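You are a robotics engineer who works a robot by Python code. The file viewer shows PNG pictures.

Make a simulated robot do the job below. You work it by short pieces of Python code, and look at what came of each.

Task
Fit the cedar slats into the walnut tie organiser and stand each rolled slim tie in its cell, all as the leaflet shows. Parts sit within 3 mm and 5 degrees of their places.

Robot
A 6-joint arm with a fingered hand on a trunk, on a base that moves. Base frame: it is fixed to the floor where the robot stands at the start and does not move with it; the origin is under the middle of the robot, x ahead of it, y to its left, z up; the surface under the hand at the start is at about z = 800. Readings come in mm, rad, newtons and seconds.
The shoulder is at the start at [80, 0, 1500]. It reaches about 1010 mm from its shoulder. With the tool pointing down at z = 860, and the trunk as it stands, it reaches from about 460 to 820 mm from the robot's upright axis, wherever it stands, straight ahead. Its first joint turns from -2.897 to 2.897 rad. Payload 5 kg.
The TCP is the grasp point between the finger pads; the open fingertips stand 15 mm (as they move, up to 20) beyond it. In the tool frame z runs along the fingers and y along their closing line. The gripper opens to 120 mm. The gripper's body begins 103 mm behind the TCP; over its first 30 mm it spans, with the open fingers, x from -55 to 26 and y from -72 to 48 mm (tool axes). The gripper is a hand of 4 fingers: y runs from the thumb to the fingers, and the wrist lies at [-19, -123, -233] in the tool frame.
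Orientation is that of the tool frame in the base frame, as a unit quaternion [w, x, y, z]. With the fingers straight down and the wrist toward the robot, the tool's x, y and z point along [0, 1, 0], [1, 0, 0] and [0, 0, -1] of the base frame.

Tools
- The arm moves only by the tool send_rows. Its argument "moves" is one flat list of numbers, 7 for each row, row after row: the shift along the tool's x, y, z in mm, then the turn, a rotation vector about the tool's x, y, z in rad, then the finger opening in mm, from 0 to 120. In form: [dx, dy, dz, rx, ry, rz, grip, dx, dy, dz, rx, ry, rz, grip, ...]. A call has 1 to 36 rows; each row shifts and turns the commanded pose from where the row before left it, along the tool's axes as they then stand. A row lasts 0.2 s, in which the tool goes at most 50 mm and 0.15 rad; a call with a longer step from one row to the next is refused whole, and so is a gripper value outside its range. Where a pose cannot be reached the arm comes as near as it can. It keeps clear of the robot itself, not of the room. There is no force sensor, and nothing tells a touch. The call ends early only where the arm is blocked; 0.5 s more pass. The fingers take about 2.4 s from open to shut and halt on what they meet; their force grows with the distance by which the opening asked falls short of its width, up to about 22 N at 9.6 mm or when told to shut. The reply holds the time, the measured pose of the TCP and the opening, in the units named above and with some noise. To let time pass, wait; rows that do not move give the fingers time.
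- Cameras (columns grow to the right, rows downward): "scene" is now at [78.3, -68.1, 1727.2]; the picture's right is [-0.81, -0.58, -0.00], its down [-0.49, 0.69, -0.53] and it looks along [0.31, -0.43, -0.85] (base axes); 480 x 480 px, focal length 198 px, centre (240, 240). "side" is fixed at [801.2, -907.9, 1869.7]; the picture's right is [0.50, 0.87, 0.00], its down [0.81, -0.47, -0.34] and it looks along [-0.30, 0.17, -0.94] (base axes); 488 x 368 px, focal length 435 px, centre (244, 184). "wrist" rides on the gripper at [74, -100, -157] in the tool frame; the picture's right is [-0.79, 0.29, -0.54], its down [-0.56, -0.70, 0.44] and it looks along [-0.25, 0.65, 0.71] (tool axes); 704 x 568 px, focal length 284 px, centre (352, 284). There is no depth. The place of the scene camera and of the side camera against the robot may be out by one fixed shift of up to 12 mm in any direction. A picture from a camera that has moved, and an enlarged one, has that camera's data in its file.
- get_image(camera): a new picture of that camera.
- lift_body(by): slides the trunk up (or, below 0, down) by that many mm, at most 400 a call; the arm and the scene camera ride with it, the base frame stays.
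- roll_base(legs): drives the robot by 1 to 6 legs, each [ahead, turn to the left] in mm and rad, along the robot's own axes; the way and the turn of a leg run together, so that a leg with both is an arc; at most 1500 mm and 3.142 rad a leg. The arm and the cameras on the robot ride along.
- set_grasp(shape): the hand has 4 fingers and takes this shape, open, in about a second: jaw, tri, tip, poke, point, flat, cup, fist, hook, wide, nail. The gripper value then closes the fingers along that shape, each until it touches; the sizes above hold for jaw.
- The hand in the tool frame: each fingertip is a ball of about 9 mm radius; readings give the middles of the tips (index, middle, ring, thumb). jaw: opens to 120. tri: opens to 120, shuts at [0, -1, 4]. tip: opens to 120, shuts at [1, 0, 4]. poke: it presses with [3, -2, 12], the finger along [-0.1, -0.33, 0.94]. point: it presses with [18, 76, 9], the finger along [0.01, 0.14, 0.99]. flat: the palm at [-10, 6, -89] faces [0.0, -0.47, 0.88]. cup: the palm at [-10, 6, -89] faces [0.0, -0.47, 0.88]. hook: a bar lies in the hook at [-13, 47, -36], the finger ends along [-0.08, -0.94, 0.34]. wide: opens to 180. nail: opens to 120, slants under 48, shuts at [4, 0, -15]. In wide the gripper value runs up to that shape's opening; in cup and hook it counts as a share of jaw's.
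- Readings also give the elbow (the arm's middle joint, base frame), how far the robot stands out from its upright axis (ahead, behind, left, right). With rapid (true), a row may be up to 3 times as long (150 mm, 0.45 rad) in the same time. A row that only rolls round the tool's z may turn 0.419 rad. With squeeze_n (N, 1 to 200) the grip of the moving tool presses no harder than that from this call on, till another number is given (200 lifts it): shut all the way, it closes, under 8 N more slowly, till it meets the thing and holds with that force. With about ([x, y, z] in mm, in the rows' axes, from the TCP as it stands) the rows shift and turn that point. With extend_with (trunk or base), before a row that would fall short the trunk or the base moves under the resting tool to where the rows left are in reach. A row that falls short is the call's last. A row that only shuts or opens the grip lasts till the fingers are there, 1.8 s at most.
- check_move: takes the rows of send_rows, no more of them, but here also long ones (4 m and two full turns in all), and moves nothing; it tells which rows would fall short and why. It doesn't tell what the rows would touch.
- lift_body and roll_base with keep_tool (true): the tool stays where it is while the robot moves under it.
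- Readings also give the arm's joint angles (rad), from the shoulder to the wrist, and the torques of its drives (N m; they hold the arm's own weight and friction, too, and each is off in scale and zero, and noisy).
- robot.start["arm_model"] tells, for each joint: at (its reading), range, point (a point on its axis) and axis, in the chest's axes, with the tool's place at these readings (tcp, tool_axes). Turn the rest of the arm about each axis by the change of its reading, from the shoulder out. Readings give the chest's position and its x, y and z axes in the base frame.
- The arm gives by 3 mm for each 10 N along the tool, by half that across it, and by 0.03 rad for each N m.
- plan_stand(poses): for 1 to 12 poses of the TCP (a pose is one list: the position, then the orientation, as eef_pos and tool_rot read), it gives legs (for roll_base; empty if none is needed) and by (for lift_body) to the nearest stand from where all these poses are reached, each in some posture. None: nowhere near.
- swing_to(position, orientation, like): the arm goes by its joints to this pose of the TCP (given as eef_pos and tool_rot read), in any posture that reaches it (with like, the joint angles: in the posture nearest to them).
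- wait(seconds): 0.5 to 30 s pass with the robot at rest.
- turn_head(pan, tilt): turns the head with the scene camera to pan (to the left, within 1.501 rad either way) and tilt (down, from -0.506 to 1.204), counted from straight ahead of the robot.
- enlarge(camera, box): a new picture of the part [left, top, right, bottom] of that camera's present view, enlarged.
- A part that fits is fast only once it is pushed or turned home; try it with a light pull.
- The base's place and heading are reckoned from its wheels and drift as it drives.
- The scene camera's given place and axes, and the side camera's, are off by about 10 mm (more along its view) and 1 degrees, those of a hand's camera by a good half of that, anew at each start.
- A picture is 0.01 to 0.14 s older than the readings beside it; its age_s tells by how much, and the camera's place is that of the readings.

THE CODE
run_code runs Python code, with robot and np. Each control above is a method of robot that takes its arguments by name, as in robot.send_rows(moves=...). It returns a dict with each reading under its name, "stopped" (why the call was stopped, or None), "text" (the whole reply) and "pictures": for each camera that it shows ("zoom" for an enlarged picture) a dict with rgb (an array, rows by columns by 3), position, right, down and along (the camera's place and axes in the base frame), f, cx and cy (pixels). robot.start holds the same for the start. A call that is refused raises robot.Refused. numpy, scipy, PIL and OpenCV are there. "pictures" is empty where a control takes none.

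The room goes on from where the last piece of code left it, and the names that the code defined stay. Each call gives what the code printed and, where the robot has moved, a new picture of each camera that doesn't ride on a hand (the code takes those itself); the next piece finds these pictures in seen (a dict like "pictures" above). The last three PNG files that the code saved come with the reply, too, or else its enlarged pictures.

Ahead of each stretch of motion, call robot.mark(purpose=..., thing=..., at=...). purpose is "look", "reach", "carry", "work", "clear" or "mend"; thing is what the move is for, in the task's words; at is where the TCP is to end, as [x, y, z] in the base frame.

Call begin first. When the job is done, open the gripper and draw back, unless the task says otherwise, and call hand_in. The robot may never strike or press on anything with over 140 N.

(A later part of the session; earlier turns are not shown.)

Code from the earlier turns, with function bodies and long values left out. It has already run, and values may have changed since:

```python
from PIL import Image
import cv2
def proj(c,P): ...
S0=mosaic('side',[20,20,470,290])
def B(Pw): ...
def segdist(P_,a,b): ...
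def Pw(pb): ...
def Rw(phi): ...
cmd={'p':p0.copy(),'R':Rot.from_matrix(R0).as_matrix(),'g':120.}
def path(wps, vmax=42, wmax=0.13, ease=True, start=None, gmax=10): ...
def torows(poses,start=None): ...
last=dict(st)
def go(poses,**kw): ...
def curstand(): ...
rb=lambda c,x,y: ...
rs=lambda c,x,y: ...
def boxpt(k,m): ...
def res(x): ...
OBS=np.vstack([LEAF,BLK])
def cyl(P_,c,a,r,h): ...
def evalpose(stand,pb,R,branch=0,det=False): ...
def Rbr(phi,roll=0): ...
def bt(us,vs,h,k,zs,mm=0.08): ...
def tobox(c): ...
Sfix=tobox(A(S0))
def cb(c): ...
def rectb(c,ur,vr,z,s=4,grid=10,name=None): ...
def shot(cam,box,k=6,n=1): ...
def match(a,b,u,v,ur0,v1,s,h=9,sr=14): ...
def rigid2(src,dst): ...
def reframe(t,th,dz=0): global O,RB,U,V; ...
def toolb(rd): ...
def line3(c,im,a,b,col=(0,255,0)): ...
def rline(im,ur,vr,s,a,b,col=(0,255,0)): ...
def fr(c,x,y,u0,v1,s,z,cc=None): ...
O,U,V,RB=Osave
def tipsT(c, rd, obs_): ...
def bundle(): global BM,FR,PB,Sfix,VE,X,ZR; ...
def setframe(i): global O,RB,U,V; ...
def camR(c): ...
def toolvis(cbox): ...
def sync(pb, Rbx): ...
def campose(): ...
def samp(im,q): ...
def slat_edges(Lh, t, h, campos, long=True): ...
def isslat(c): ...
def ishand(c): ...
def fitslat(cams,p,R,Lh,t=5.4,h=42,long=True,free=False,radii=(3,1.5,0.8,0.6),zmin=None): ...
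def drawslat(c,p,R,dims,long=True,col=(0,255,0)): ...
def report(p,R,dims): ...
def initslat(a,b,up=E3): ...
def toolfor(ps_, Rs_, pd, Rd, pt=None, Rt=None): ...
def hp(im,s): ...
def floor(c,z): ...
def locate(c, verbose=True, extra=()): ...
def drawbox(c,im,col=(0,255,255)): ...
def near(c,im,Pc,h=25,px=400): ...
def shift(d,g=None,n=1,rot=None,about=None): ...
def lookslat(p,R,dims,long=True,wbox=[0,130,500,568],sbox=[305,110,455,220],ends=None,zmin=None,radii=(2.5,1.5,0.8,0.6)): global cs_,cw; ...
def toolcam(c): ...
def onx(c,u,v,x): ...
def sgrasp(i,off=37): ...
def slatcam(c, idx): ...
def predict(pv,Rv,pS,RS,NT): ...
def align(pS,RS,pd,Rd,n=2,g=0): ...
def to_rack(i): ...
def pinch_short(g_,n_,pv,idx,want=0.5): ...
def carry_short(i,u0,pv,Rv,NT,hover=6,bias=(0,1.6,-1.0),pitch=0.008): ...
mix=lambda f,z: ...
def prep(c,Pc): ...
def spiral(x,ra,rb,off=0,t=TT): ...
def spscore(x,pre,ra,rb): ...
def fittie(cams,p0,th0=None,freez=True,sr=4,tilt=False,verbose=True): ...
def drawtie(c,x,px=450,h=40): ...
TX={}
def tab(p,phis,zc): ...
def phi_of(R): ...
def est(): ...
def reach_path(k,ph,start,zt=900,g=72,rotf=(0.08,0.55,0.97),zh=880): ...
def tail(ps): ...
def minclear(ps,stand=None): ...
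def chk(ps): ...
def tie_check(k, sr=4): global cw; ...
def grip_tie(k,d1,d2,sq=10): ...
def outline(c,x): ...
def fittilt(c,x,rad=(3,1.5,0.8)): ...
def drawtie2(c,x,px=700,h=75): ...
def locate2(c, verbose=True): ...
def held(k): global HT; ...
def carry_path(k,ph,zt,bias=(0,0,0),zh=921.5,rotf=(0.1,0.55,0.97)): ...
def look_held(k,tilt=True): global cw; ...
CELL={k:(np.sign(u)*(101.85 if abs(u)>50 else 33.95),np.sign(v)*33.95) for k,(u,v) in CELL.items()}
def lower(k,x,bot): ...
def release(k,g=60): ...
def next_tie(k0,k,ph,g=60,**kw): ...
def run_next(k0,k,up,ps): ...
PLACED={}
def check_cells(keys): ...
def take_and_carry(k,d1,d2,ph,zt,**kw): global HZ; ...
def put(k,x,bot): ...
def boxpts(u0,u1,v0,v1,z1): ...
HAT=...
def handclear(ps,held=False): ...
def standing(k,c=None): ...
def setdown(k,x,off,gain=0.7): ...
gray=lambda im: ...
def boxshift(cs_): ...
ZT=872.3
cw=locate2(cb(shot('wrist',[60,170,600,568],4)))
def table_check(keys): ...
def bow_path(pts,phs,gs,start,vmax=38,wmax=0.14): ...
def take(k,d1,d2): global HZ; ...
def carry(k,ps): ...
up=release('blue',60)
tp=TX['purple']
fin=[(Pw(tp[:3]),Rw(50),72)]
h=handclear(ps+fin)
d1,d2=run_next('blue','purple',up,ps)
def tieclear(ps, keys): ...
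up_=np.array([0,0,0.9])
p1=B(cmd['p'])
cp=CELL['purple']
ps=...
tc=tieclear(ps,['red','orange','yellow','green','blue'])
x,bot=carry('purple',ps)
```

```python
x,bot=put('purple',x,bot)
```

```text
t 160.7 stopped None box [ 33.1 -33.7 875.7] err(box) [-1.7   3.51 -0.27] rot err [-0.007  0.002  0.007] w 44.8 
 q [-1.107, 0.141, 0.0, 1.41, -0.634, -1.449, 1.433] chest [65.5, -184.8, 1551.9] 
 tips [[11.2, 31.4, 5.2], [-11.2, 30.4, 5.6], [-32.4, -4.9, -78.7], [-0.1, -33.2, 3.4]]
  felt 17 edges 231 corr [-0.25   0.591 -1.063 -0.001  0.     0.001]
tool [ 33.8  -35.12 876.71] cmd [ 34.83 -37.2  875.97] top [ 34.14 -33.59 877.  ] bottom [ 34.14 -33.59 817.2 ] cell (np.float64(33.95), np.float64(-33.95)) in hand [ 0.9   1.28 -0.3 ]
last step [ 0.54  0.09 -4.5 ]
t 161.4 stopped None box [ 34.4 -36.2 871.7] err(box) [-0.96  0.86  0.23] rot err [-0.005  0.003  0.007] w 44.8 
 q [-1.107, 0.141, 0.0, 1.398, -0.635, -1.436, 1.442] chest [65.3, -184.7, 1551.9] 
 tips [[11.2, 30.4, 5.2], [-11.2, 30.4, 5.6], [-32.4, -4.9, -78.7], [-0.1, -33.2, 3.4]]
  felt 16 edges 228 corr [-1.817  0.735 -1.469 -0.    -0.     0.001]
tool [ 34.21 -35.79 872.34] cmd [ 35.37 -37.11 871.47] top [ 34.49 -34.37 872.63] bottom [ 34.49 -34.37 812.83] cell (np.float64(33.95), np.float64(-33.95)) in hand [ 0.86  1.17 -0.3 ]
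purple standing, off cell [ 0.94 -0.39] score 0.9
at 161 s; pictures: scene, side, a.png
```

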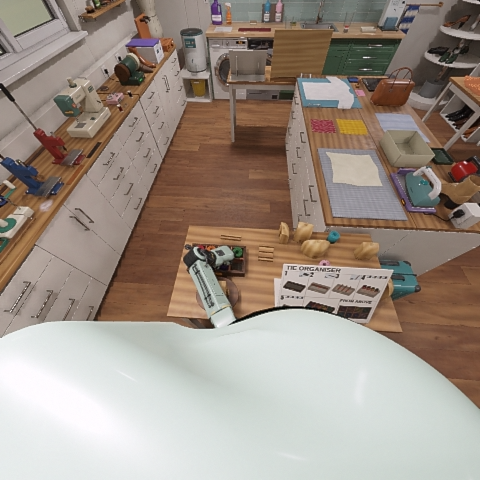

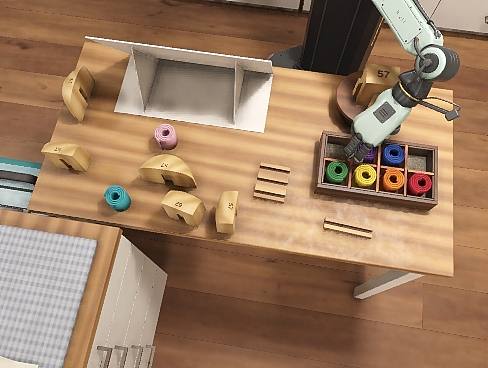

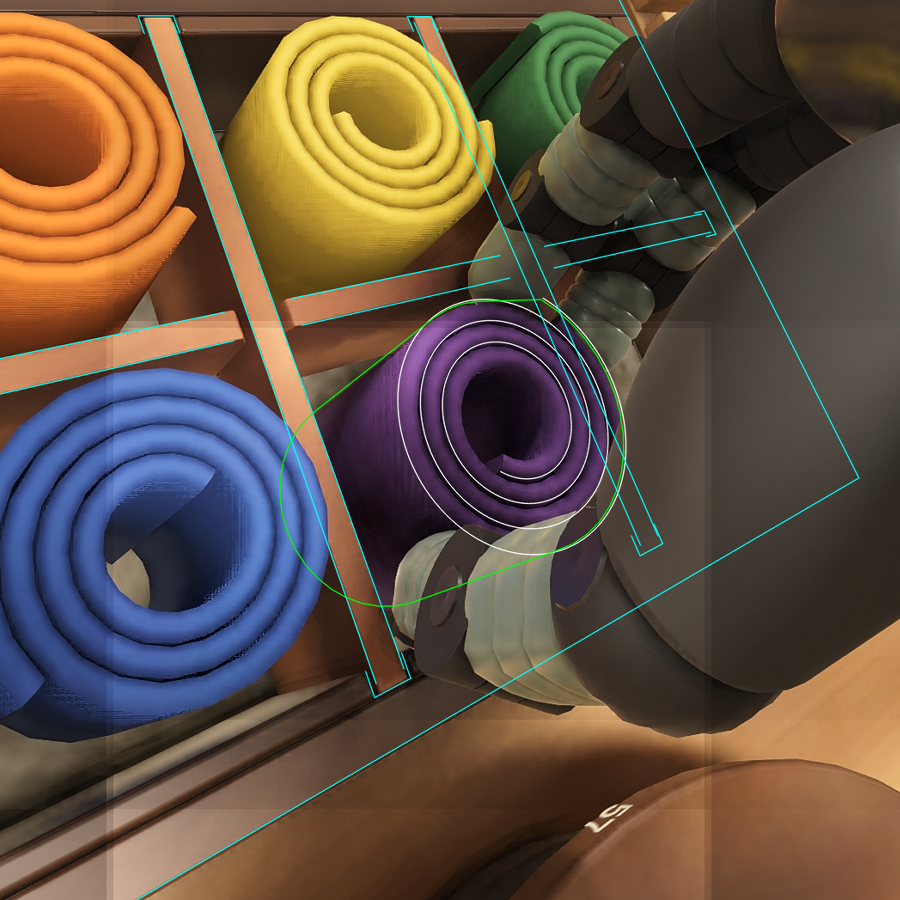

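```python
st=curstand(); print(np.round(st,1))
def fwd(st,a,dh=0,zc=None):
    h=np.radians(st[2]+dh/2); return (st[0]+a*np.cos(h),st[1]+a*np.sin(h),st[2]+dh,zc or st[3])
for a in (0,60,100,120,140):
    s=fwd(st,a); print('ahead',a,np.round(s,0))
    for k in('pink','teal'):
        out=[]
        for ph in (-60,-45,-35,-25,-10,0,10,20,30,45,60,75,90):
            e=evalpose(s,TX[k][:3],RB.T@Rw(ph))
            if e is not None: out.append((ph,round(e[1],2),round(e[2]),e[4],handclear([(Pw(TX[k][:3]),Rw(ph),72)])))
        print('  ',k,[tuple(float(v) if not isinstance(v,str) else v for v in o) for o in out])
print(last['text'] if 'text' in last else last.keys())
```

```text
[ 146.6 -568.4   58.6 1551.9]
ahead 0 [ 147. -568.   59. 1552.]
   pink [(-25.0, 0.2, 40.0, 'f2', 14.0), (-10.0, 0.49, 14.0, 'f2', 30.0), (0.0, 0.6, 4.0, 'f2', 41.0), (10.0, 0.69, -3.0, 'f2', 33.0), (20.0, 0.75, -8.0, 'f2', 23.0), (30.0, 0.8, -11.0, 'f2', 11.0), (45.0, 0.82, -19.0, 'hand', -8.0), (60.0, 0.79, -30.0, 'hand', -8.0), (75.0, 0.72, -34.0, 'hand', -8.0), (90.0, 0.6, -32.0, 'hand', -9.0)]
   teal []
ahead 60 [ 178. -517.   59. 1552.]
   pink [(-45.0, 0.37, 41.0, 'f2', -3.0), (-35.0, 0.5, 24.0, 'f2', 5.0), (-25.0, 0.57, 12.0, 'f2', 14.0), (-10.0, 0.69, 0.0, 'f2', 30.0), (0.0, 0.79, -5.0, 'f2', 41.0), (10.0, 0.89, -9.0, 'f2', 33.0), (20.0, 0.98, -11.0, 'f2', 23.0), (30.0, 1.03, -13.0, 'f2', 11.0), (45.0, 1.04, -19.0, 'hand', -8.0), (60.0, 1.02, -30.0, 'hand', -8.0), (75.0, 0.97, -34.0, 'hand', -8.0), (90.0, 0.88, -32.0, 'hand', -9.0)]
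   teal []
ahead 100 [ 199. -483.   59. 1552.]
   pink [(-60.0, 0.31, 40.0, 'f1', -10.0), (-45.0, 0.37, 21.0, 'f2', -3.0), (-35.0, 0.43, 10.0, 'f2', 5.0), (-25.0, 0.51, 2.0, 'f2', 14.0), (-10.0, 0.65, -6.0, 'f2', 30.0), (0.0, 0.75, -9.0, 'f2', 41.0), (10.0, 0.86, -11.0, 'f2', 33.0), (20.0, 0.96, -13.0, 'f2', 23.0), (30.0, 1.04, -14.0, 'f2', 11.0), (45.0, 1.07, -19.0, 'hand', -8.0), (60.0, 1.09, -30.0, 'hand', -8.0), (75.0, 1.03, -34.0, 'hand', -8.0), (90.0, 0.9, -32.0, 'hand', -9.0)]
   teal [(45.0, 0.07, 77.0, 'f2', 2.0), (60.0, -0.02, 79.0, 'f2', -5.0)]
ahead 120 [ 209. -466.   59. 1552.]
   pink [(-60.0, 0.26, 28.0, 'f1', -10.0), (-45.0, 0.34, 14.0, 'f2', -3.0), (-35.0, 0.41, 5.0, 'f2', 5.0), (-25.0, 0.49, -1.0, 'f2', 14.0), (-10.0, 0.63, -8.0, 'f2', 30.0), (0.0, 0.74, -10.0, 'f2', 41.0), (10.0, 0.85, -12.0, 'f2', 33.0), (20.0, 0.95, -13.0, 'f2', 23.0), (30.0, 1.02, -14.0, 'f2', 11.0), (45.0, 1.01, -19.0, 'hand', -8.0), (60.0, 1.03, -30.0, 'hand', -8.0), (75.0, 1.01, -34.0, 'hand', -8.0), (90.0, 0.88, -32.0, 'hand', -9.0)]
   teal [(20.0, 0.13, 81.0, 'f1', 25.0), (30.0, 0.26, 62.0, 'f1', 14.0), (45.0, 0.33, 52.0, 'f1', 2.0), (60.0, 0.3, 53.0, 'f2', -5.0), (75.0, 0.14, 65.0, 'f2', 4.0)]
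ahead 140 [ 220. -449.   59. 1552.]
   pink [(-60.0, 0.22, 19.0, 'f1', -10.0), (-45.0, 0.31, 8.0, 'f2', -3.0), (-35.0, 0.38, 1.0, 'f2', 5.0), (-25.0, 0.47, -4.0, 'f2', 14.0), (-10.0, 0.62, -9.0, 'f2', 30.0), (0.0, 0.73, -11.0, 'f2', 41.0), (10.0, 0.84, -13.0, 'f2', 33.0), (20.0, 0.95, -14.0, 'f2', 23.0), (30.0, 0.97, -15.0, 'f2', 11.0), (45.0, 0.96, -19.0, 'hand', -8.0), (60.0, 0.98, -30.0, 'hand', -8.0), (75.0, 1.0, -34.0, 'hand', -8.0), (90.0, 0.87, -32.0, 'hand', -9.0)]
   teal [(10.0, 0.22, 79.0, 'f1', 35.0), (20.0, 0.36, 57.0, 'f1', 25.0), (30.0, 0.44, 44.0, 'f1', 14.0), (45.0, 0.49, 36.0, 'f1', 2.0), (60.0, 0.47, 38.0, 'f1', -5.0), (75.0, 0.36, 47.0, 'f2', 4.0), (90.0, 0.1, 71.0, 'f2', 19.0)]
time_s: 161.4
eef_pos: [550.0, -431.3, 871.7]
tool_rot: [-0.003, 1.0, 0.031, -0.001]
gripper_width: 44.8
shape: tri
fingertips: [[11.2, 30.4, 5.2], [-11.2, 30.4, 5.6], [-32.4, -4.9, -78.7], [-0.1, -33.2, 3.4]]
joint angles: [-1.107, 0.141, 0.0, 1.398, -0.635, -1.436, 1.442]
joint torques: [0.44, 14.83, 0.51, 9.09, -1.44, 0.3, 0.0]
elbow: [187.4, -269.7, 1155.7]
joints allow a turn about the tool's z of: [1.571, -3.665]
trunk travel left (down, up): [-832.0, 8.0]
robot x, y, heading: [67.8, -185.2, -1.23]
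stands out: [469.0, 296.0, 495.0, 338.0]
chest position: [65.3, -184.7, 1551.9]
chest axes: [[0.3375, -0.9413, 0.0001], [0.9413, 0.3375, -0.0001], [0.0001, 0.0001, 1.0]]
head pan, tilt: [0.621, 1.002]
at 161 s; pictures: none, as the robot has not moved
```

```python
def handparts(p,R,g):
    O2=np.vstack([HAT,OBS]); pb=B(p);Rr=RB.T@R; T=lambda a: pb+Rr@np.array(a,float); y=g/2+9.4
    S={'idx':(T([11,y,4]),T([11,y+32,-35]),11),'mid':(T([-11,y,4]),T([-11,y+32,-35]),11),'idx2':(T([11,y+32,-35]),T([11,45,-95]),12),'mid2':(T([-11,y+32,-35]),T([-11,45,-95]),12),'ring':(T([-36,25,-50]),T([-40,40,-95]),16),'th':(T([0,-y,3]),T([0,-y-20,-56]),13),'th2':(T([0,-y-20,-56]),T([0,-50,-110]),24)}
    out={}
    for n,(a,b,r_) in S.items():
        d=segdist(O2,a,b)-r_; out[n]=(round(d.min()),O2[d.argmin()].round(0).tolist())
    return out
for ph in(-28,-25,-22,-19):
    print(ph,minclear([(Pw(TX['pink'][:3]),Rw(ph),70)]),handparts(Pw(TX['pink'][:3]),Rw(ph),70))
c=cb(shot('side',[30,20,290,250],4)); im=c['rgb'].copy()
for P in HAT[::3]:
    q=proj(c,P); cv2.circle(im,(int(q[0]),int(q[1])),1,(0,0,255),-1)
for P in OBS[::2]:
    q=proj(c,P); cv2.circle(im,(int(q[0]),int(q[1])),1,(255,0,0),-1)
Image.fromarray(im).save('a.png'); print(im.shape)
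```

```text
-28 (49, 'f2', 'joint margin', np.float64(0.1), 'rows', 1) {'idx': (58, [632.0, -98.0, 879.0]), 'mid': (42, [632.0, -100.0, 892.0]), 'idx2': (57, [632.0, -98.0, 879.0]), 'mid2': (41, [632.0, -100.0, 892.0]), 'ring': (67, [632.0, -108.0, 943.0]), 'th': (21, [493.0, 58.0, 904.0]), 'th2': (11, [493.0, 58.0, 904.0])}
-25 (40, 'f2', 'joint margin', np.float64(0.2), 'rows', 1) {'idx': (61, [592.0, 58.0, 856.0]), 'mid': (45, [632.0, -100.0, 892.0]), 'idx2': (61, [632.0, -98.0, 879.0]), 'mid2': (44, [632.0, -100.0, 892.0]), 'ring': (65, [632.0, -108.0, 943.0]), 'th': (24, [493.0, 58.0, 904.0]), 'th2': (14, [493.0, 58.0, 904.0])}
-22 (33, 'f2', 'joint margin', np.float64(0.28), 'rows', 1) {'idx': (59, [592.0, 58.0, 856.0]), 'mid': (47, [632.0, -100.0, 892.0]), 'idx2': (65, [632.0, -98.0, 879.0]), 'mid2': (46, [632.0, -100.0, 892.0]), 'ring': (64, [632.0, -108.0, 943.0]), 'th': (27, [493.0, 58.0, 904.0]), 'th2': (17, [493.0, 58.0, 904.0])}
-19 (27, 'f2', 'joint margin', np.float64(0.34), 'rows', 1) {'idx': (56, [592.0, 58.0, 856.0]), 'mid': (50, [632.0, -100.0, 892.0]), 'idx2': (66, [592.0, 58.0, 904.0]), 'mid2': (49, [632.0, -100.0, 892.0]), 'ring': (62, [632.0, -108.0, 943.0]), 'th': (30, [493.0, 58.0, 904.0]), 'th2': (20, [493.0, 58.0, 904.0])}
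(920, 1040, 3)
at 161 s; pictures: a.png
```

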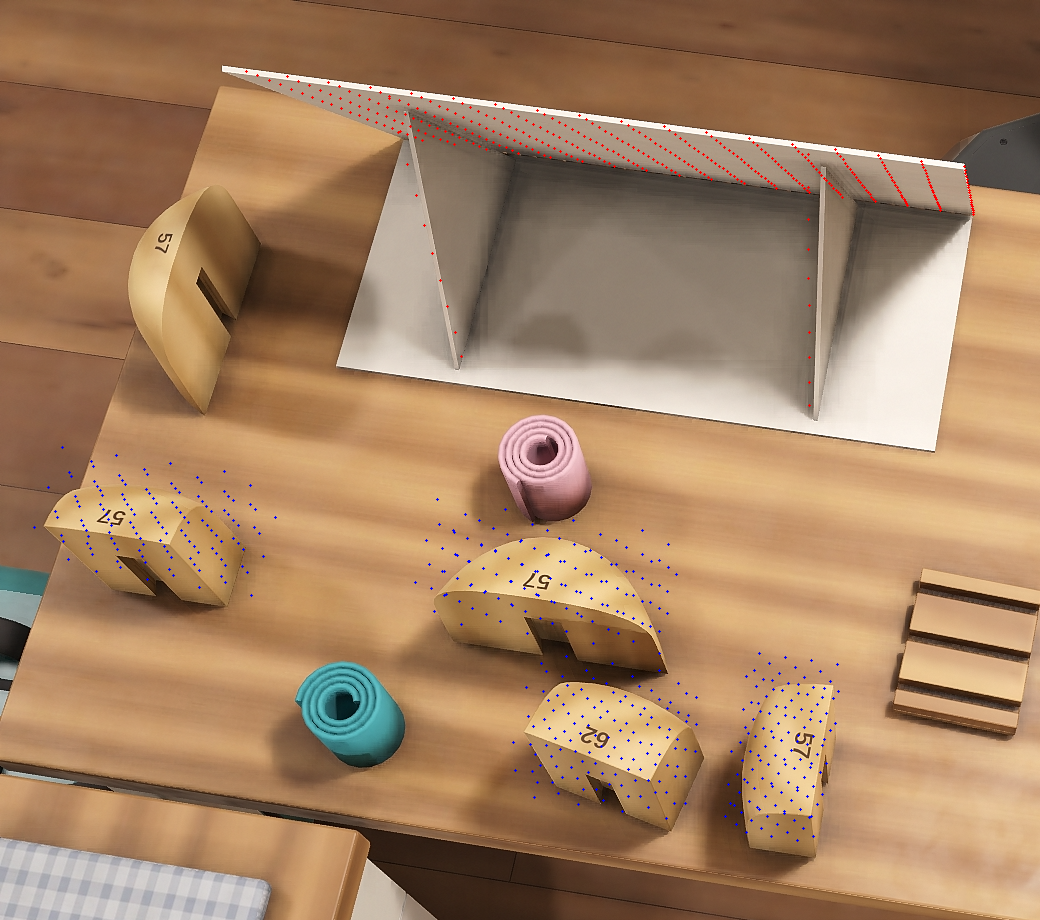

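```python
up=release('purple',60); tk=TX['pink']
ps=bow_path([(56,-34,905),(180,-25,918),(330,-14,925),(470,-10,918),(540,-6,902),(tk[0],tk[1],880)],[40,18,-12,-24,-25,-25],[61,65,69,70,70,70],tail(up),vmax=42)
fin=[(Pw(tk[:3]),Rw(-25),70)]
chk(up+ps+fin); print(handclear(ps+fin))
for p,R,g in ps+fin: print(B(p).round(0),minclear([(p,R,g)])[:4],handclear([(p,R,g)]))
```

```text
(40, 'f2', 'joint margin', np.float64(0.2), 'rows', 19) every row is in reach
14
[ 52. -35. 903.] (73, 'thumb', 'joint margin', np.float64(0.49)) 65
[ 90. -31. 911.] (82, 'thumb', 'joint margin', np.float64(0.44)) 74
[129. -28. 915.] (91, 'thumb', 'joint margin', np.float64(0.41)) 82
[168. -26. 917.] (104, 'hand', 'joint margin', np.float64(0.38)) 97
[207. -23. 920.] (77, 'hand', 'joint margin', np.float64(0.35)) 75
[244. -20. 922.] (57, 'hand', 'joint margin', np.float64(0.32)) 61
[281. -17. 924.] (46, 'hand', 'joint margin', np.float64(0.3)) 57
[319. -14. 925.] (45, 'hand', 'joint margin', np.float64(0.28)) 54
[358. -13. 925.] (47, 'hand', 'joint margin', np.float64(0.29)) 42
[398. -12. 923.] (46, 'hand', 'joint margin', np.float64(0.32)) 46
[437. -11. 921.] (45, 'f2', 'joint margin', np.float64(0.36)) 54
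[476. -10. 917.] (47, 'f2', 'joint margin', np.float64(0.4)) 40
[515.  -8. 911.] (49, 'f2', 'joint margin', np.float64(0.48)) 35
[546.  -5. 891.] (47, 'f2', 'joint margin', np.float64(0.45)) 30
[550.  -5. 880.] (44, 'f2', 'joint margin', np.float64(0.36)) 24
[550.  -5. 860.] (40, 'f2', 'joint margin', np.float64(0.2)) 14
at 161 s; pictures: scene, side
```

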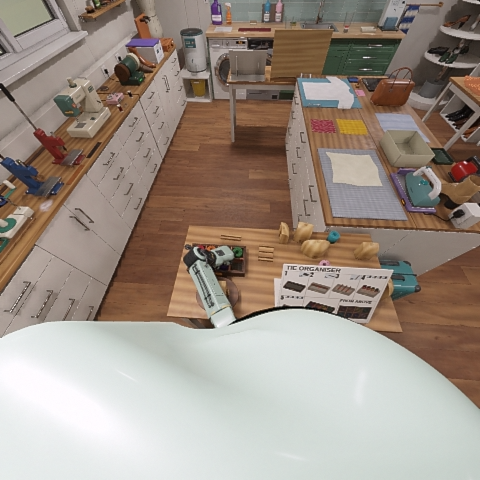

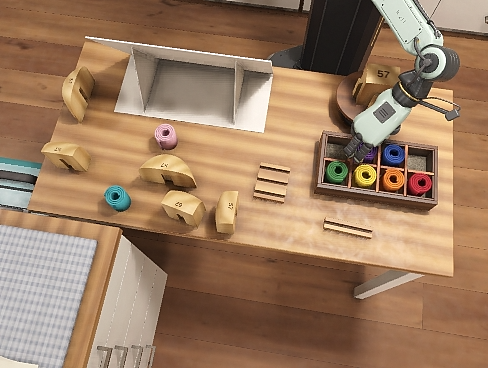

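```python
st=curstand()
for dz in(0,-10,-20,-30,-40): print(dz,minclear(ps+fin,(st[0],st[1],st[2],st[3]+dz)))
print(robot.check_move(moves=torows(up+ps+fin))['text'])
```

```text
0 (40, 'f2', 'joint margin', np.float64(0.2), 'rows', 16)
-10 (32, 'f2', 'joint margin', np.float64(0.26), 'rows', 16)
-20 (25, 'f2', 'joint margin', np.float64(0.23), 'rows', 16)
-30 (18, 'f2', 'joint margin', np.float64(0.21), 'rows', 16)
-40 (12, 'f2', 'joint margin', np.float64(0.19), 'rows', 16)
every row is in reach
fingertips at the last pose, as now bent (base frame): [[232.0, -878.0, 855.0], [222.0, -859.0, 855.0], [245.0, -823.0, 938.0], [286.0, -840.0, 856.0]]
at 161 s; pictures: scene, side
```

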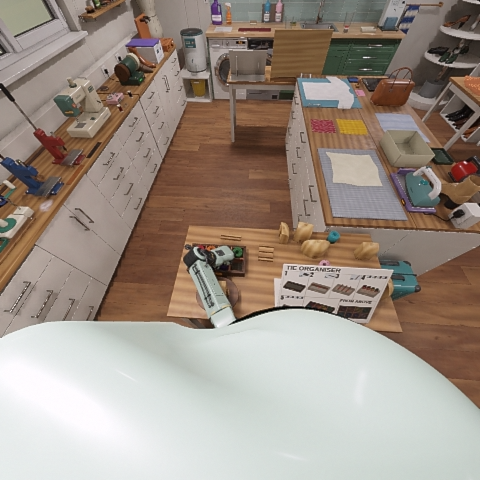

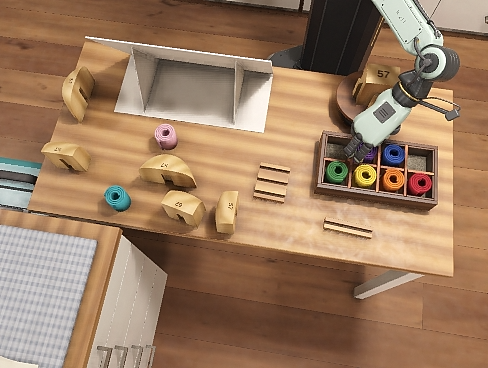

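```python
d1,d2=run_next('purple','pink',up,ps); check_cells(['yellow','green','blue','purple']); print(curstand())
```

```text
t 163.2 stopped None box [ 33.6 -36.  891.7] err(box) [-1.78  1.1  -0.77] rot err [-0.007  0.005  0.007] w 61.0 
 q [-1.107, 0.134, 0.0, 1.468, -0.632, -1.487, 1.405] chest [65.0, -184.6, 1551.9] 
 tips [[11.1, 38.4, 5.3], [-11.2, 40.4, 5.0], [-33.4, -8.5, -66.3], [0.2, -40.8, 3.3]]
t 166.6 stopped None box [548.5  -2.2 881.2] err(box) [-1.4   2.83  1.2 ] rot err [-0.     0.002  0.002] w 69.8 
 q [-0.12, 0.625, 0.0, 0.668, -0.661, -1.354, 1.745] chest [65.4, -184.5, 1551.9] 
 tips [[12.6, 44.2, 4.4], [-10.5, 44.2, 3.6], [-33.4, -8.5, -66.3], [0.8, -44.7, 3.9]]
  views [([551.75, -7.32, 859.98, -1.62], np.float64(1.0))] -> [551.75  -7.32 859.98  -1.62] 0
tie from TCP by wrist camera [ -0.8   -6.1  -20.66]  by readings [ -0.63  -3.34 -20.66]
yellow off cell [-0.51  0.68] score 0.96
green off cell [ 0.26 -0.2 ] score 1.0
blue off cell [ 1.07 -0.18] score 0.99
purple off cell [ 0.53 -0.68] score 0.99
(np.float64(146.34204795597194), np.float64(-568.4299339861823), np.float64(58.591277269855986), np.float64(1551.9))
at 167 s; pictures: scene, side, a.png, c.png
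```

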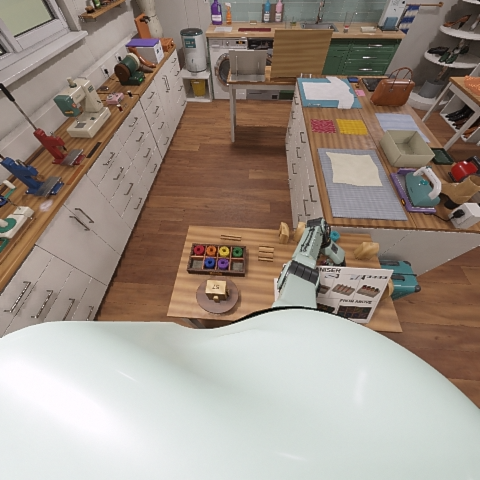

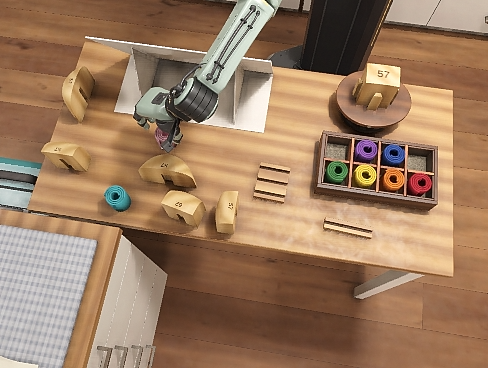

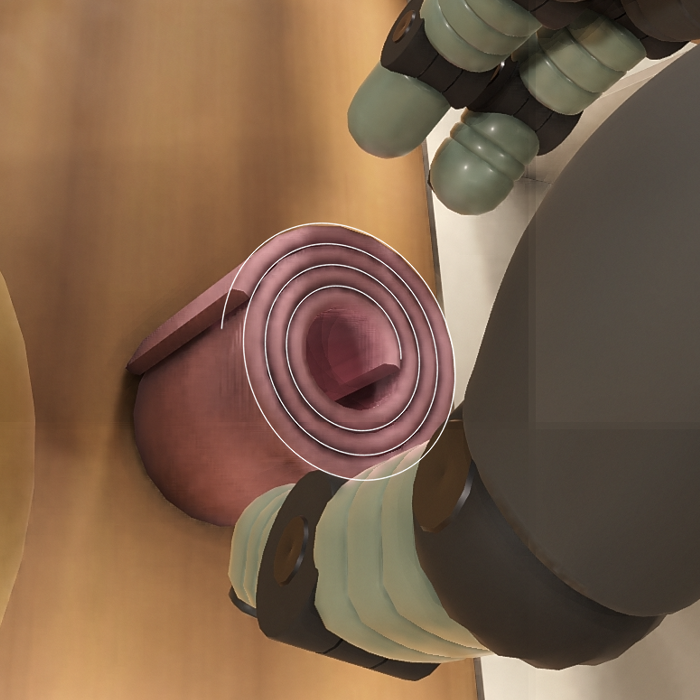

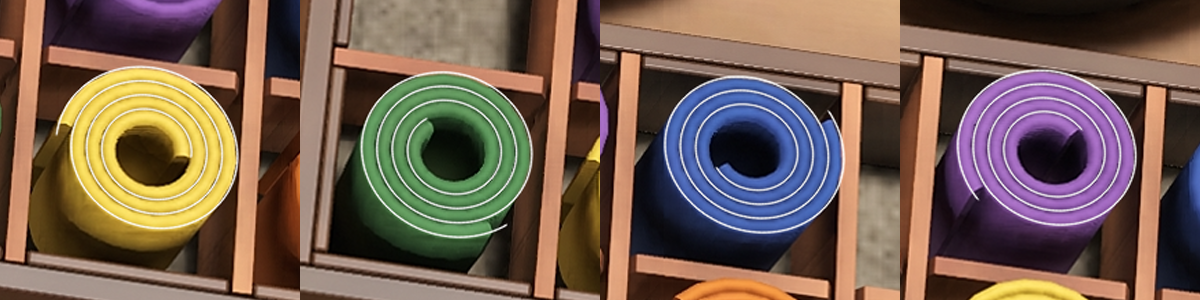

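```python
up_=np.array([0,0,0.6])
take('pink',d1+up_,0.5*(d1+d2)+up_)
p1=B(cmd['p']); cp=CELL['pink']
ps=path([(Pw((p1[0],p1[1],p1[2]+22)),cmd['R'],0),(Pw((525,-9,915)),Rw(-25),0),(Pw((440,-11,934)),Rw(-24),0),(Pw((330,-14,936)),Rw(-12),0),(Pw((200,-26,936)),Rw(20),0),(Pw((116,-33.5,932)),Rw(40),0),(Pw((cp[0]+1,cp[1]-0.5,922)),Rw(42),0)],vmax=38,wmax=0.135)
print([(B(p).round(0).tolist(),handclear([(p,R,g)],True)) for p,R,g in ps]); tc=tieclear(ps,['red','orange','yellow','green','blue','purple']); print('ties',tc); assert tc>8
x,bot=carry('pink',ps)
```

```text
t 167.6 stopped None box [549.8  -5.7 859.6] err(box) [0.7  4.97 0.16] rot err [-0.     0.002  0.002] w 61.6 
 q [-0.119, 0.649, 0.0, 0.553, -0.677, -1.279, 1.803] chest [65.3, -185.1, 1551.9] 
 tips [[11.7, 39.8, 5.0], [-11.0, 40.4, 5.1], [-33.4, -8.5, -66.3], [0.2, -40.5, 3.8]]
t 169.1 stopped None box [549.7  -5.9 859.5] err(box) [0.53 4.7  0.06] rot err [-0.     0.002  0.002] w 46.7 
 q [-0.119, 0.649, 0.0, 0.553, -0.677, -1.279, 1.803] chest [65.3, -185.0, 1551.9] 
 tips [[12.7, 32.3, 5.0], [-11.1, 32.8, 5.0], [-33.1, -7.6, -71.0], [-0.1, -33.7, 2.6]]
  views [([550.21, -7.42, 860.49, -1.63], np.float64(0.89))] -> [550.21  -7.42 860.49  -1.63] 0
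tie from TCP by wrist camera [ 0.37 -1.3   0.53]  by readings [0.14 0.95 0.53]
  tilt [0.006 0.009] n 44
{'p': array([-1.022,  0.895, -0.528]), 'th': np.float64(-1.1980702261623717), 'tilt0': array([ 0.01 ,  0.002, -0.   ])}
[([550.0, -5.0, 878.0], 26), ([534.0, -8.0, 909.0], 37), ([502.0, -10.0, 924.0], 39), ([466.0, -10.0, 932.0], 40), ([430.0, -11.0, 934.0], 43), ([394.0, -12.0, 935.0], 46), ([358.0, -13.0, 936.0], 43), ([323.0, -14.0, 936.0], 48), ([291.0, -17.0, 936.0], 50), ([262.0, -19.0, 936.0], 52), ([233.0, -23.0, 936.0], 57), ([204.0, -26.0, 936.0], 70), ([173.0, -29.0, 936.0], 91), ([141.0, -31.0, 934.0], 82), ([111.0, -34.0, 929.0], 71), ([103.0, -34.0, 922.0], 68)]
ties 15.3
(41, 'hand', 'joint margin', np.float64(0.25), 'rows', 16) every row is in reach
hand 26
t 172.8 stopped None box [100.  -35.9 921.1] err(box) [-2.83 -1.45 -0.9 ] rot err [-0.002 -0.004 -0.001] w 46.6 
 q [-0.972, 0.054, 0.0, 1.649, -0.616, -1.496, 1.241] chest [65.3, -185.0, 1551.9] 
 tips [[12.7, 32.3, 5.0], [-11.1, 32.8, 5.0], [-31.7, -4.3, -77.8], [-0.1, -33.7, 2.6]]
  felt 1 edges 240 corr [-1.386  1.051  0.894 -0.002 -0.     0.002]
  tilt [-0.009  0.018] n 38
tool [101.05 -36.99 921.17] cmd [102.85 -34.45 922.  ] top [102.8  -36.74 921.7 ] bottom [101.74 -37.29 861.91] cell (np.float64(101.85), np.float64(-33.95)) in hand [-0.99  1.47 -0.53]
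at 173 s; pictures: scene, side, b.png, a.png
```

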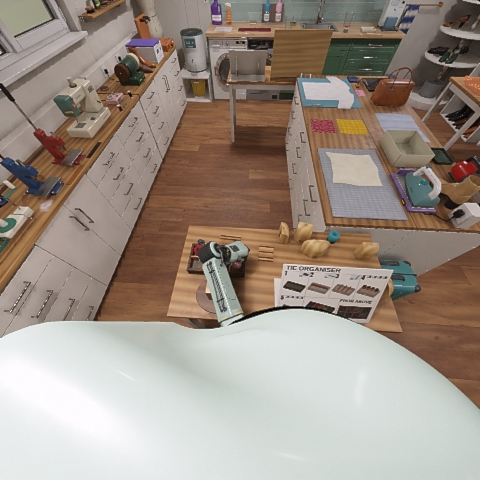

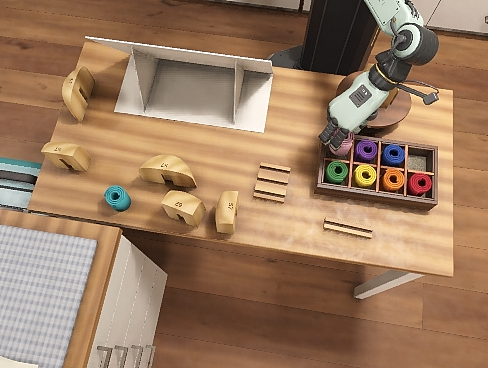

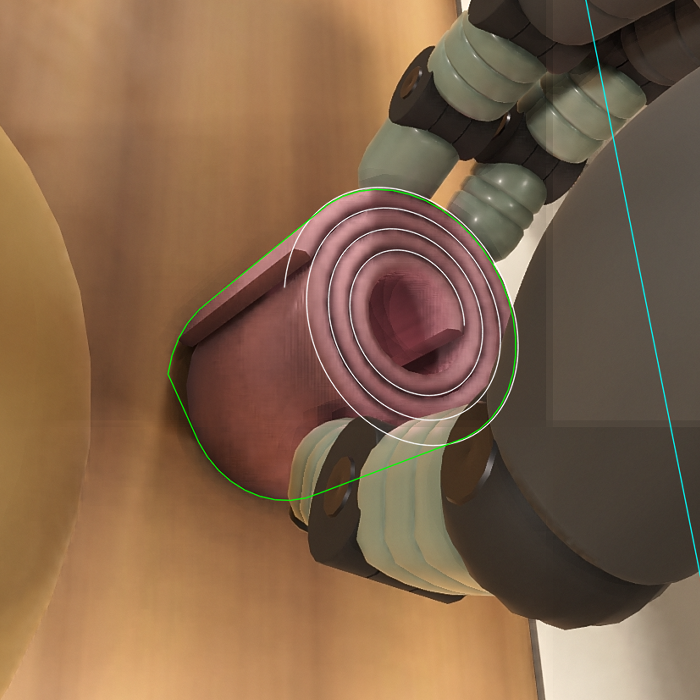

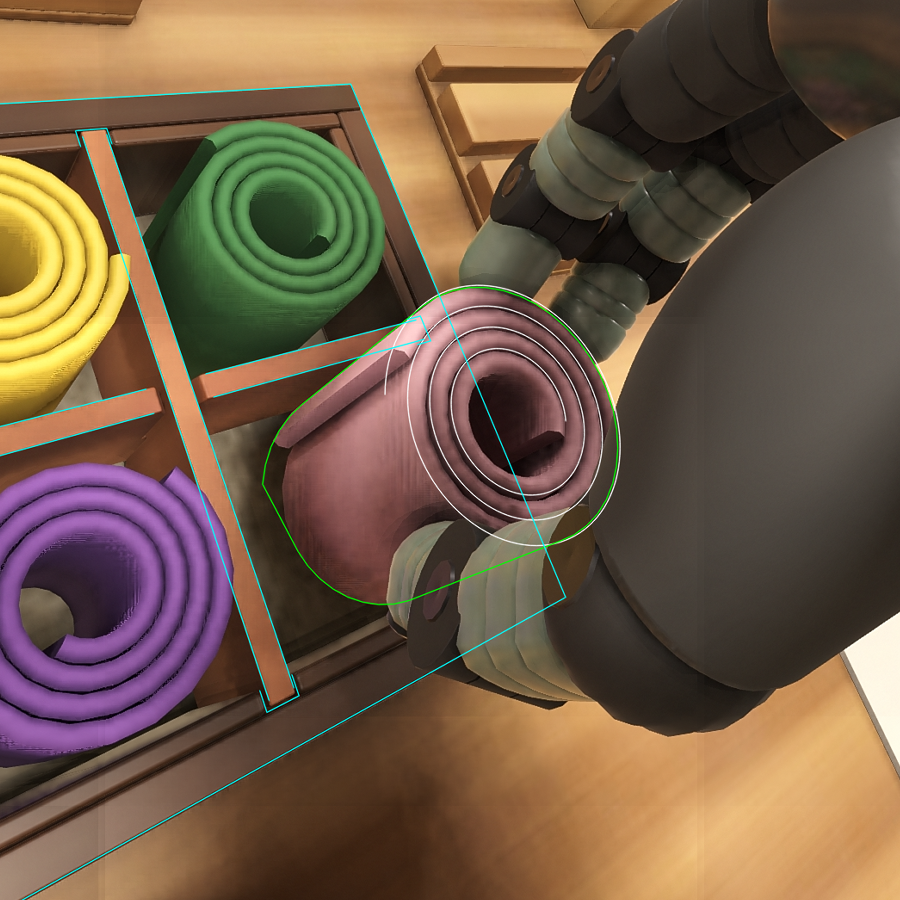

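```python
off=0.7*(bot[:2]-x[:2]); x,bot=lower('pink',x,bot)
for k in('green','purple','yellow'):
    xx=fittie([cw],(*CELL[k],ZT),PLACED[k][3],sr=3,verbose=False); print(k,(xx[:2]-PLACED[k][:2]).round(2))
```

```text
t 174.5 stopped None box [102.7 -31.9 875.8] err(box) [ 0.08 -0.65 -0.29] rot err [-0.    -0.003 -0.001] w 47.1 
 q [-0.965, 0.068, 0.0, 1.497, -0.623, -1.379, 1.316] chest [65.4, -184.8, 1551.9] 
 tips [[12.7, 32.3, 5.0], [-10.8, 32.8, 4.1], [-31.7, -4.3, -77.8], [0.7, -33.8, 2.5]]
  felt 0 edges 204 corr [-0.932  0.488 -0.622 -0.002 -0.     0.001]
tool [101.69 -32.6  875.31] cmd [102.65 -31.27 876.09] top [103.13 -32.29 875.84] bottom [103.13 -32.29 816.04] cell (np.float64(101.85), np.float64(-33.95)) in hand [-0.74  1.28 -0.53]
green [-0.06 -1.14]
purple [-0.18 -0.6 ]
yellow [ 0.1  -1.03]
at 174 s; pictures: scene, side, a.png
```

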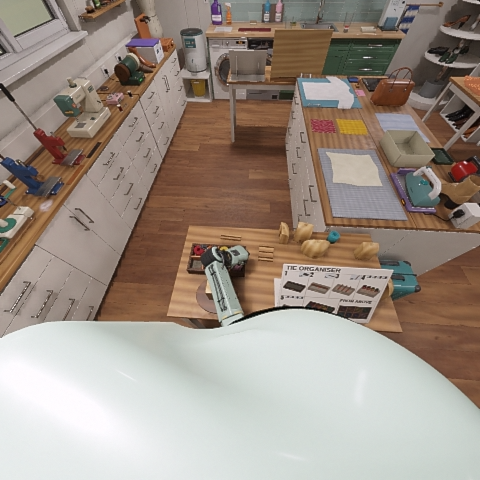

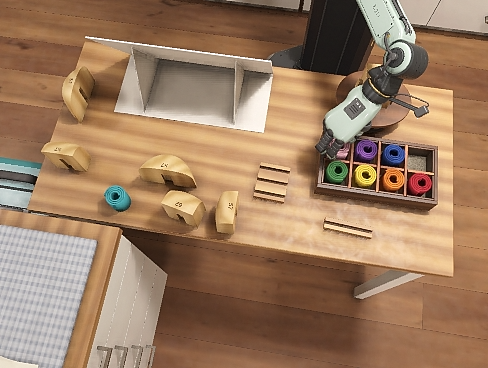

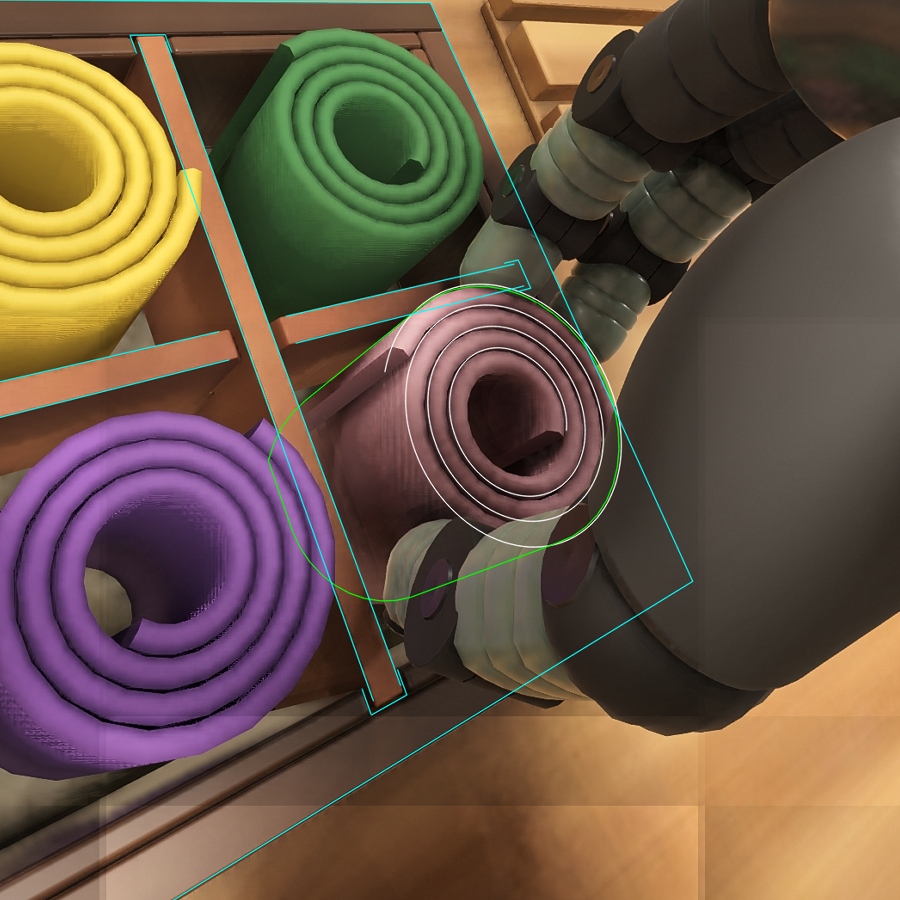

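```python
x,bot=setdown('pink',x,off+np.array([0,0.5]),gain=0.9)
for k in('green','purple','yellow'):
    xx=fittie([cw],(*CELL[k],ZT),PLACED[k][3],sr=3,verbose=False); print(k,(xx[:2]-PLACED[k][:2]).round(2))
check_cells(['pink'])
```

```text
last step [-0.48 -1.6  -3.34]
t 175.2 stopped None box [100.5 -35.1 871.3] err(box) [-1.63 -2.23 -1.45] rot err [-0.    -0.003 -0.001] w 47.1 
 q [-0.969, 0.065, 0.0, 1.492, -0.625, -1.374, 1.325] chest [65.4, -184.7, 1551.9] 
 tips [[12.7, 32.3, 5.0], [-10.8, 32.8, 4.1], [-31.7, -4.3, -77.8], [0.7, -33.8, 2.5]]
  felt 0 edges 205 corr [-1.374  0.872 -0.426 -0.001 -0.     0.001]
tool [101.21 -34.94 871.97] cmd [102.16 -32.87 872.75] top [102.71 -34.7  872.5 ] bottom [102.71 -34.7  812.7 ] cell (np.float64(101.85), np.float64(-33.95)) in hand [-0.83  1.27 -0.53]
pink standing, off cell [ 0.99 -0.76] score 0.9
green [-0.06 -1.15]
purple [-0.19 -0.57]
yellow [ 0.08 -1.06]
pink off cell [-1.31  0.31] score 0.43
at 175 s; pictures: scene, side, a.png, c.png
```

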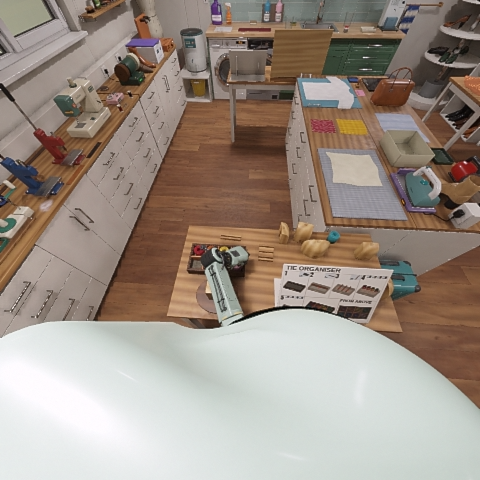

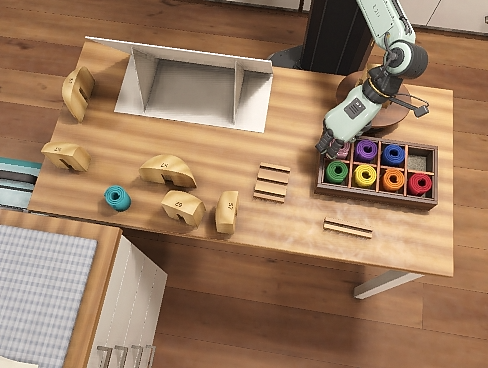

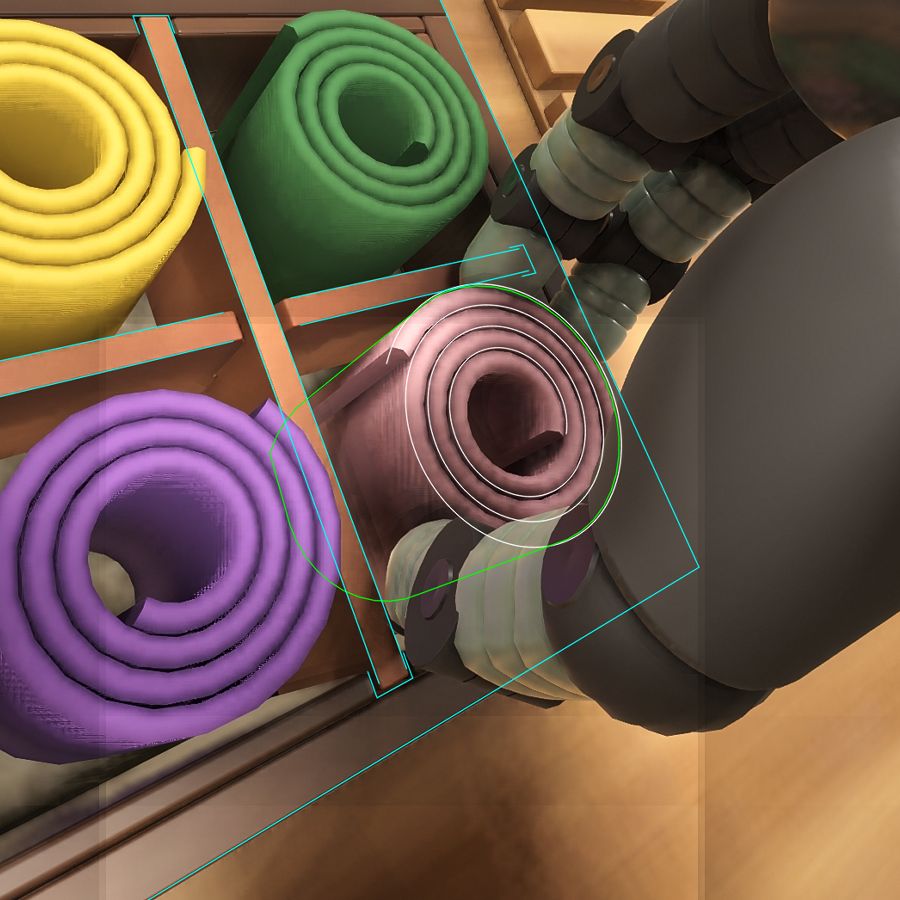

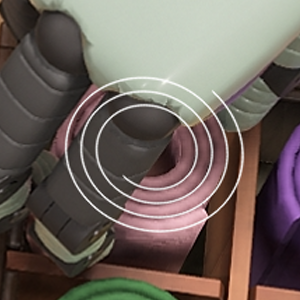

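```python
c=cb(shot('side',[230,0,420,110],5)); Image.fromarray(c['rgb']).save('a.png'); cside=c
print(c['rgb'].shape, type(S0), S0.keys(), S0['rgb'].shape, S0['f'],S0['cx'],S0['cy'])
im=robot.start['pictures']['side']['rgb']; Image.fromarray(im).resize((1464,1104),Image.BICUBIC).save('b.png')
print(robot.start['text'][:1500]); print(Sfix['position'])
```

```text
(550, 950, 3) <class 'dict'> dict_keys(['position', 'right', 'down', 'along', 'f', 'cx', 'cy', 'rgb', 'id']) (1620, 2700, 3) 2608.2 1344.0 984.0
time_s: 0.0
eef_pos: [249.0, -506.7, 1087.6]
tool_rot: [0.0, 0.707, 0.708, -0.001]
gripper_width: 119.7
shape: jaw
fingertips: [[7.8, 68.1, 4.2], [-14.2, 69.0, 5.1], [-36.4, 69.0, 0.1], [0.1, -68.9, 2.0]]
joint angles: [1.482, 0.492, 0.0, 1.682, 0.716, -1.991, -1.117]
joint torques: [0.24, 22.46, 0.51, 8.26, 0.99, 0.81, 0.09]
elbow: [99.4, -226.1, 1158.7]
trunk travel left (down, up): [-780.0, 60.0]
robot x, y, heading: [0.7, 1.6, -0.001]
stands out: [342.0, 296.0, 338.0, 581.0]
chest position: [0.4, -0.9, 1500.6]
chest axes: [[1.0, 0.0, 0.0], [0.0, 1.0, 0.0002], [0.0, -0.0002, 1.0]]
head pan, tilt: [-0.953, 1.014]
[ 262.283  465.046 1868.024]
at 175 s; pictures: a.png, b.png
```

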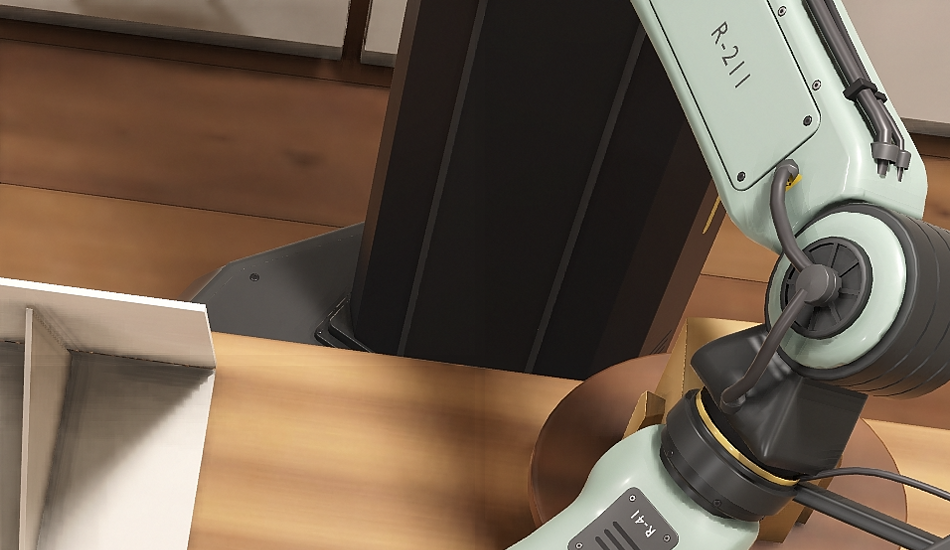

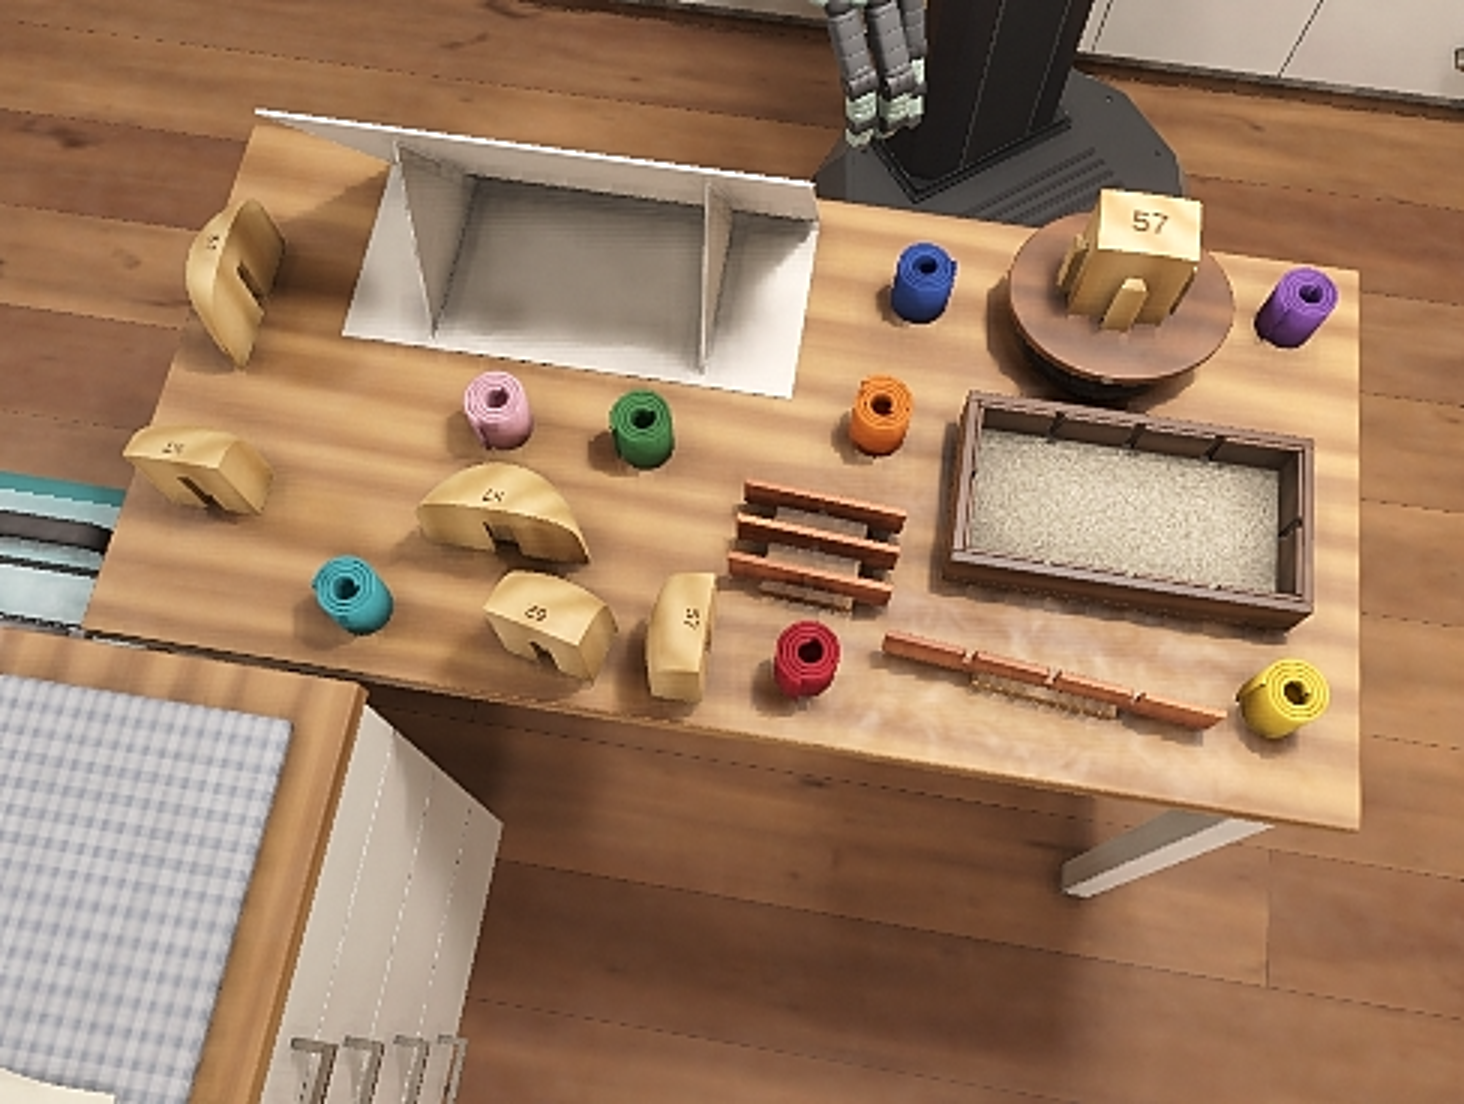

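```python
s0=cb(S0); k=s0['f']/434.7
q0=np.array([s0['cx'],s0['cy']])
def s0px(x,y): return (np.array([x,y])-[244,184])*6+q0
a=s0px(265,0).astype(int); b=s0px(405,85).astype(int); print(a,b)
a=np.maximum(a,0); im=np.clip((S0['rgb'][a[1]:b[1],a[0]:b[0]]/255.)**0.55*255,0,255).astype(np.uint8); Image.fromarray(im).save('a.png'); A0=a
im=np.clip((cside['rgb']/255.)**0.55*255,0,255).astype(np.uint8); Image.fromarray(im).save('b.png')
print(B(np.array([0,0,0.])),np.degrees(np.arctan2(V[0],U[0])))
```

```text
[1470 -120] [2310  390]
[  43.726 -735.126    0.   ] 128.86615005259773
at 175 s; pictures: a.png, b.png
```

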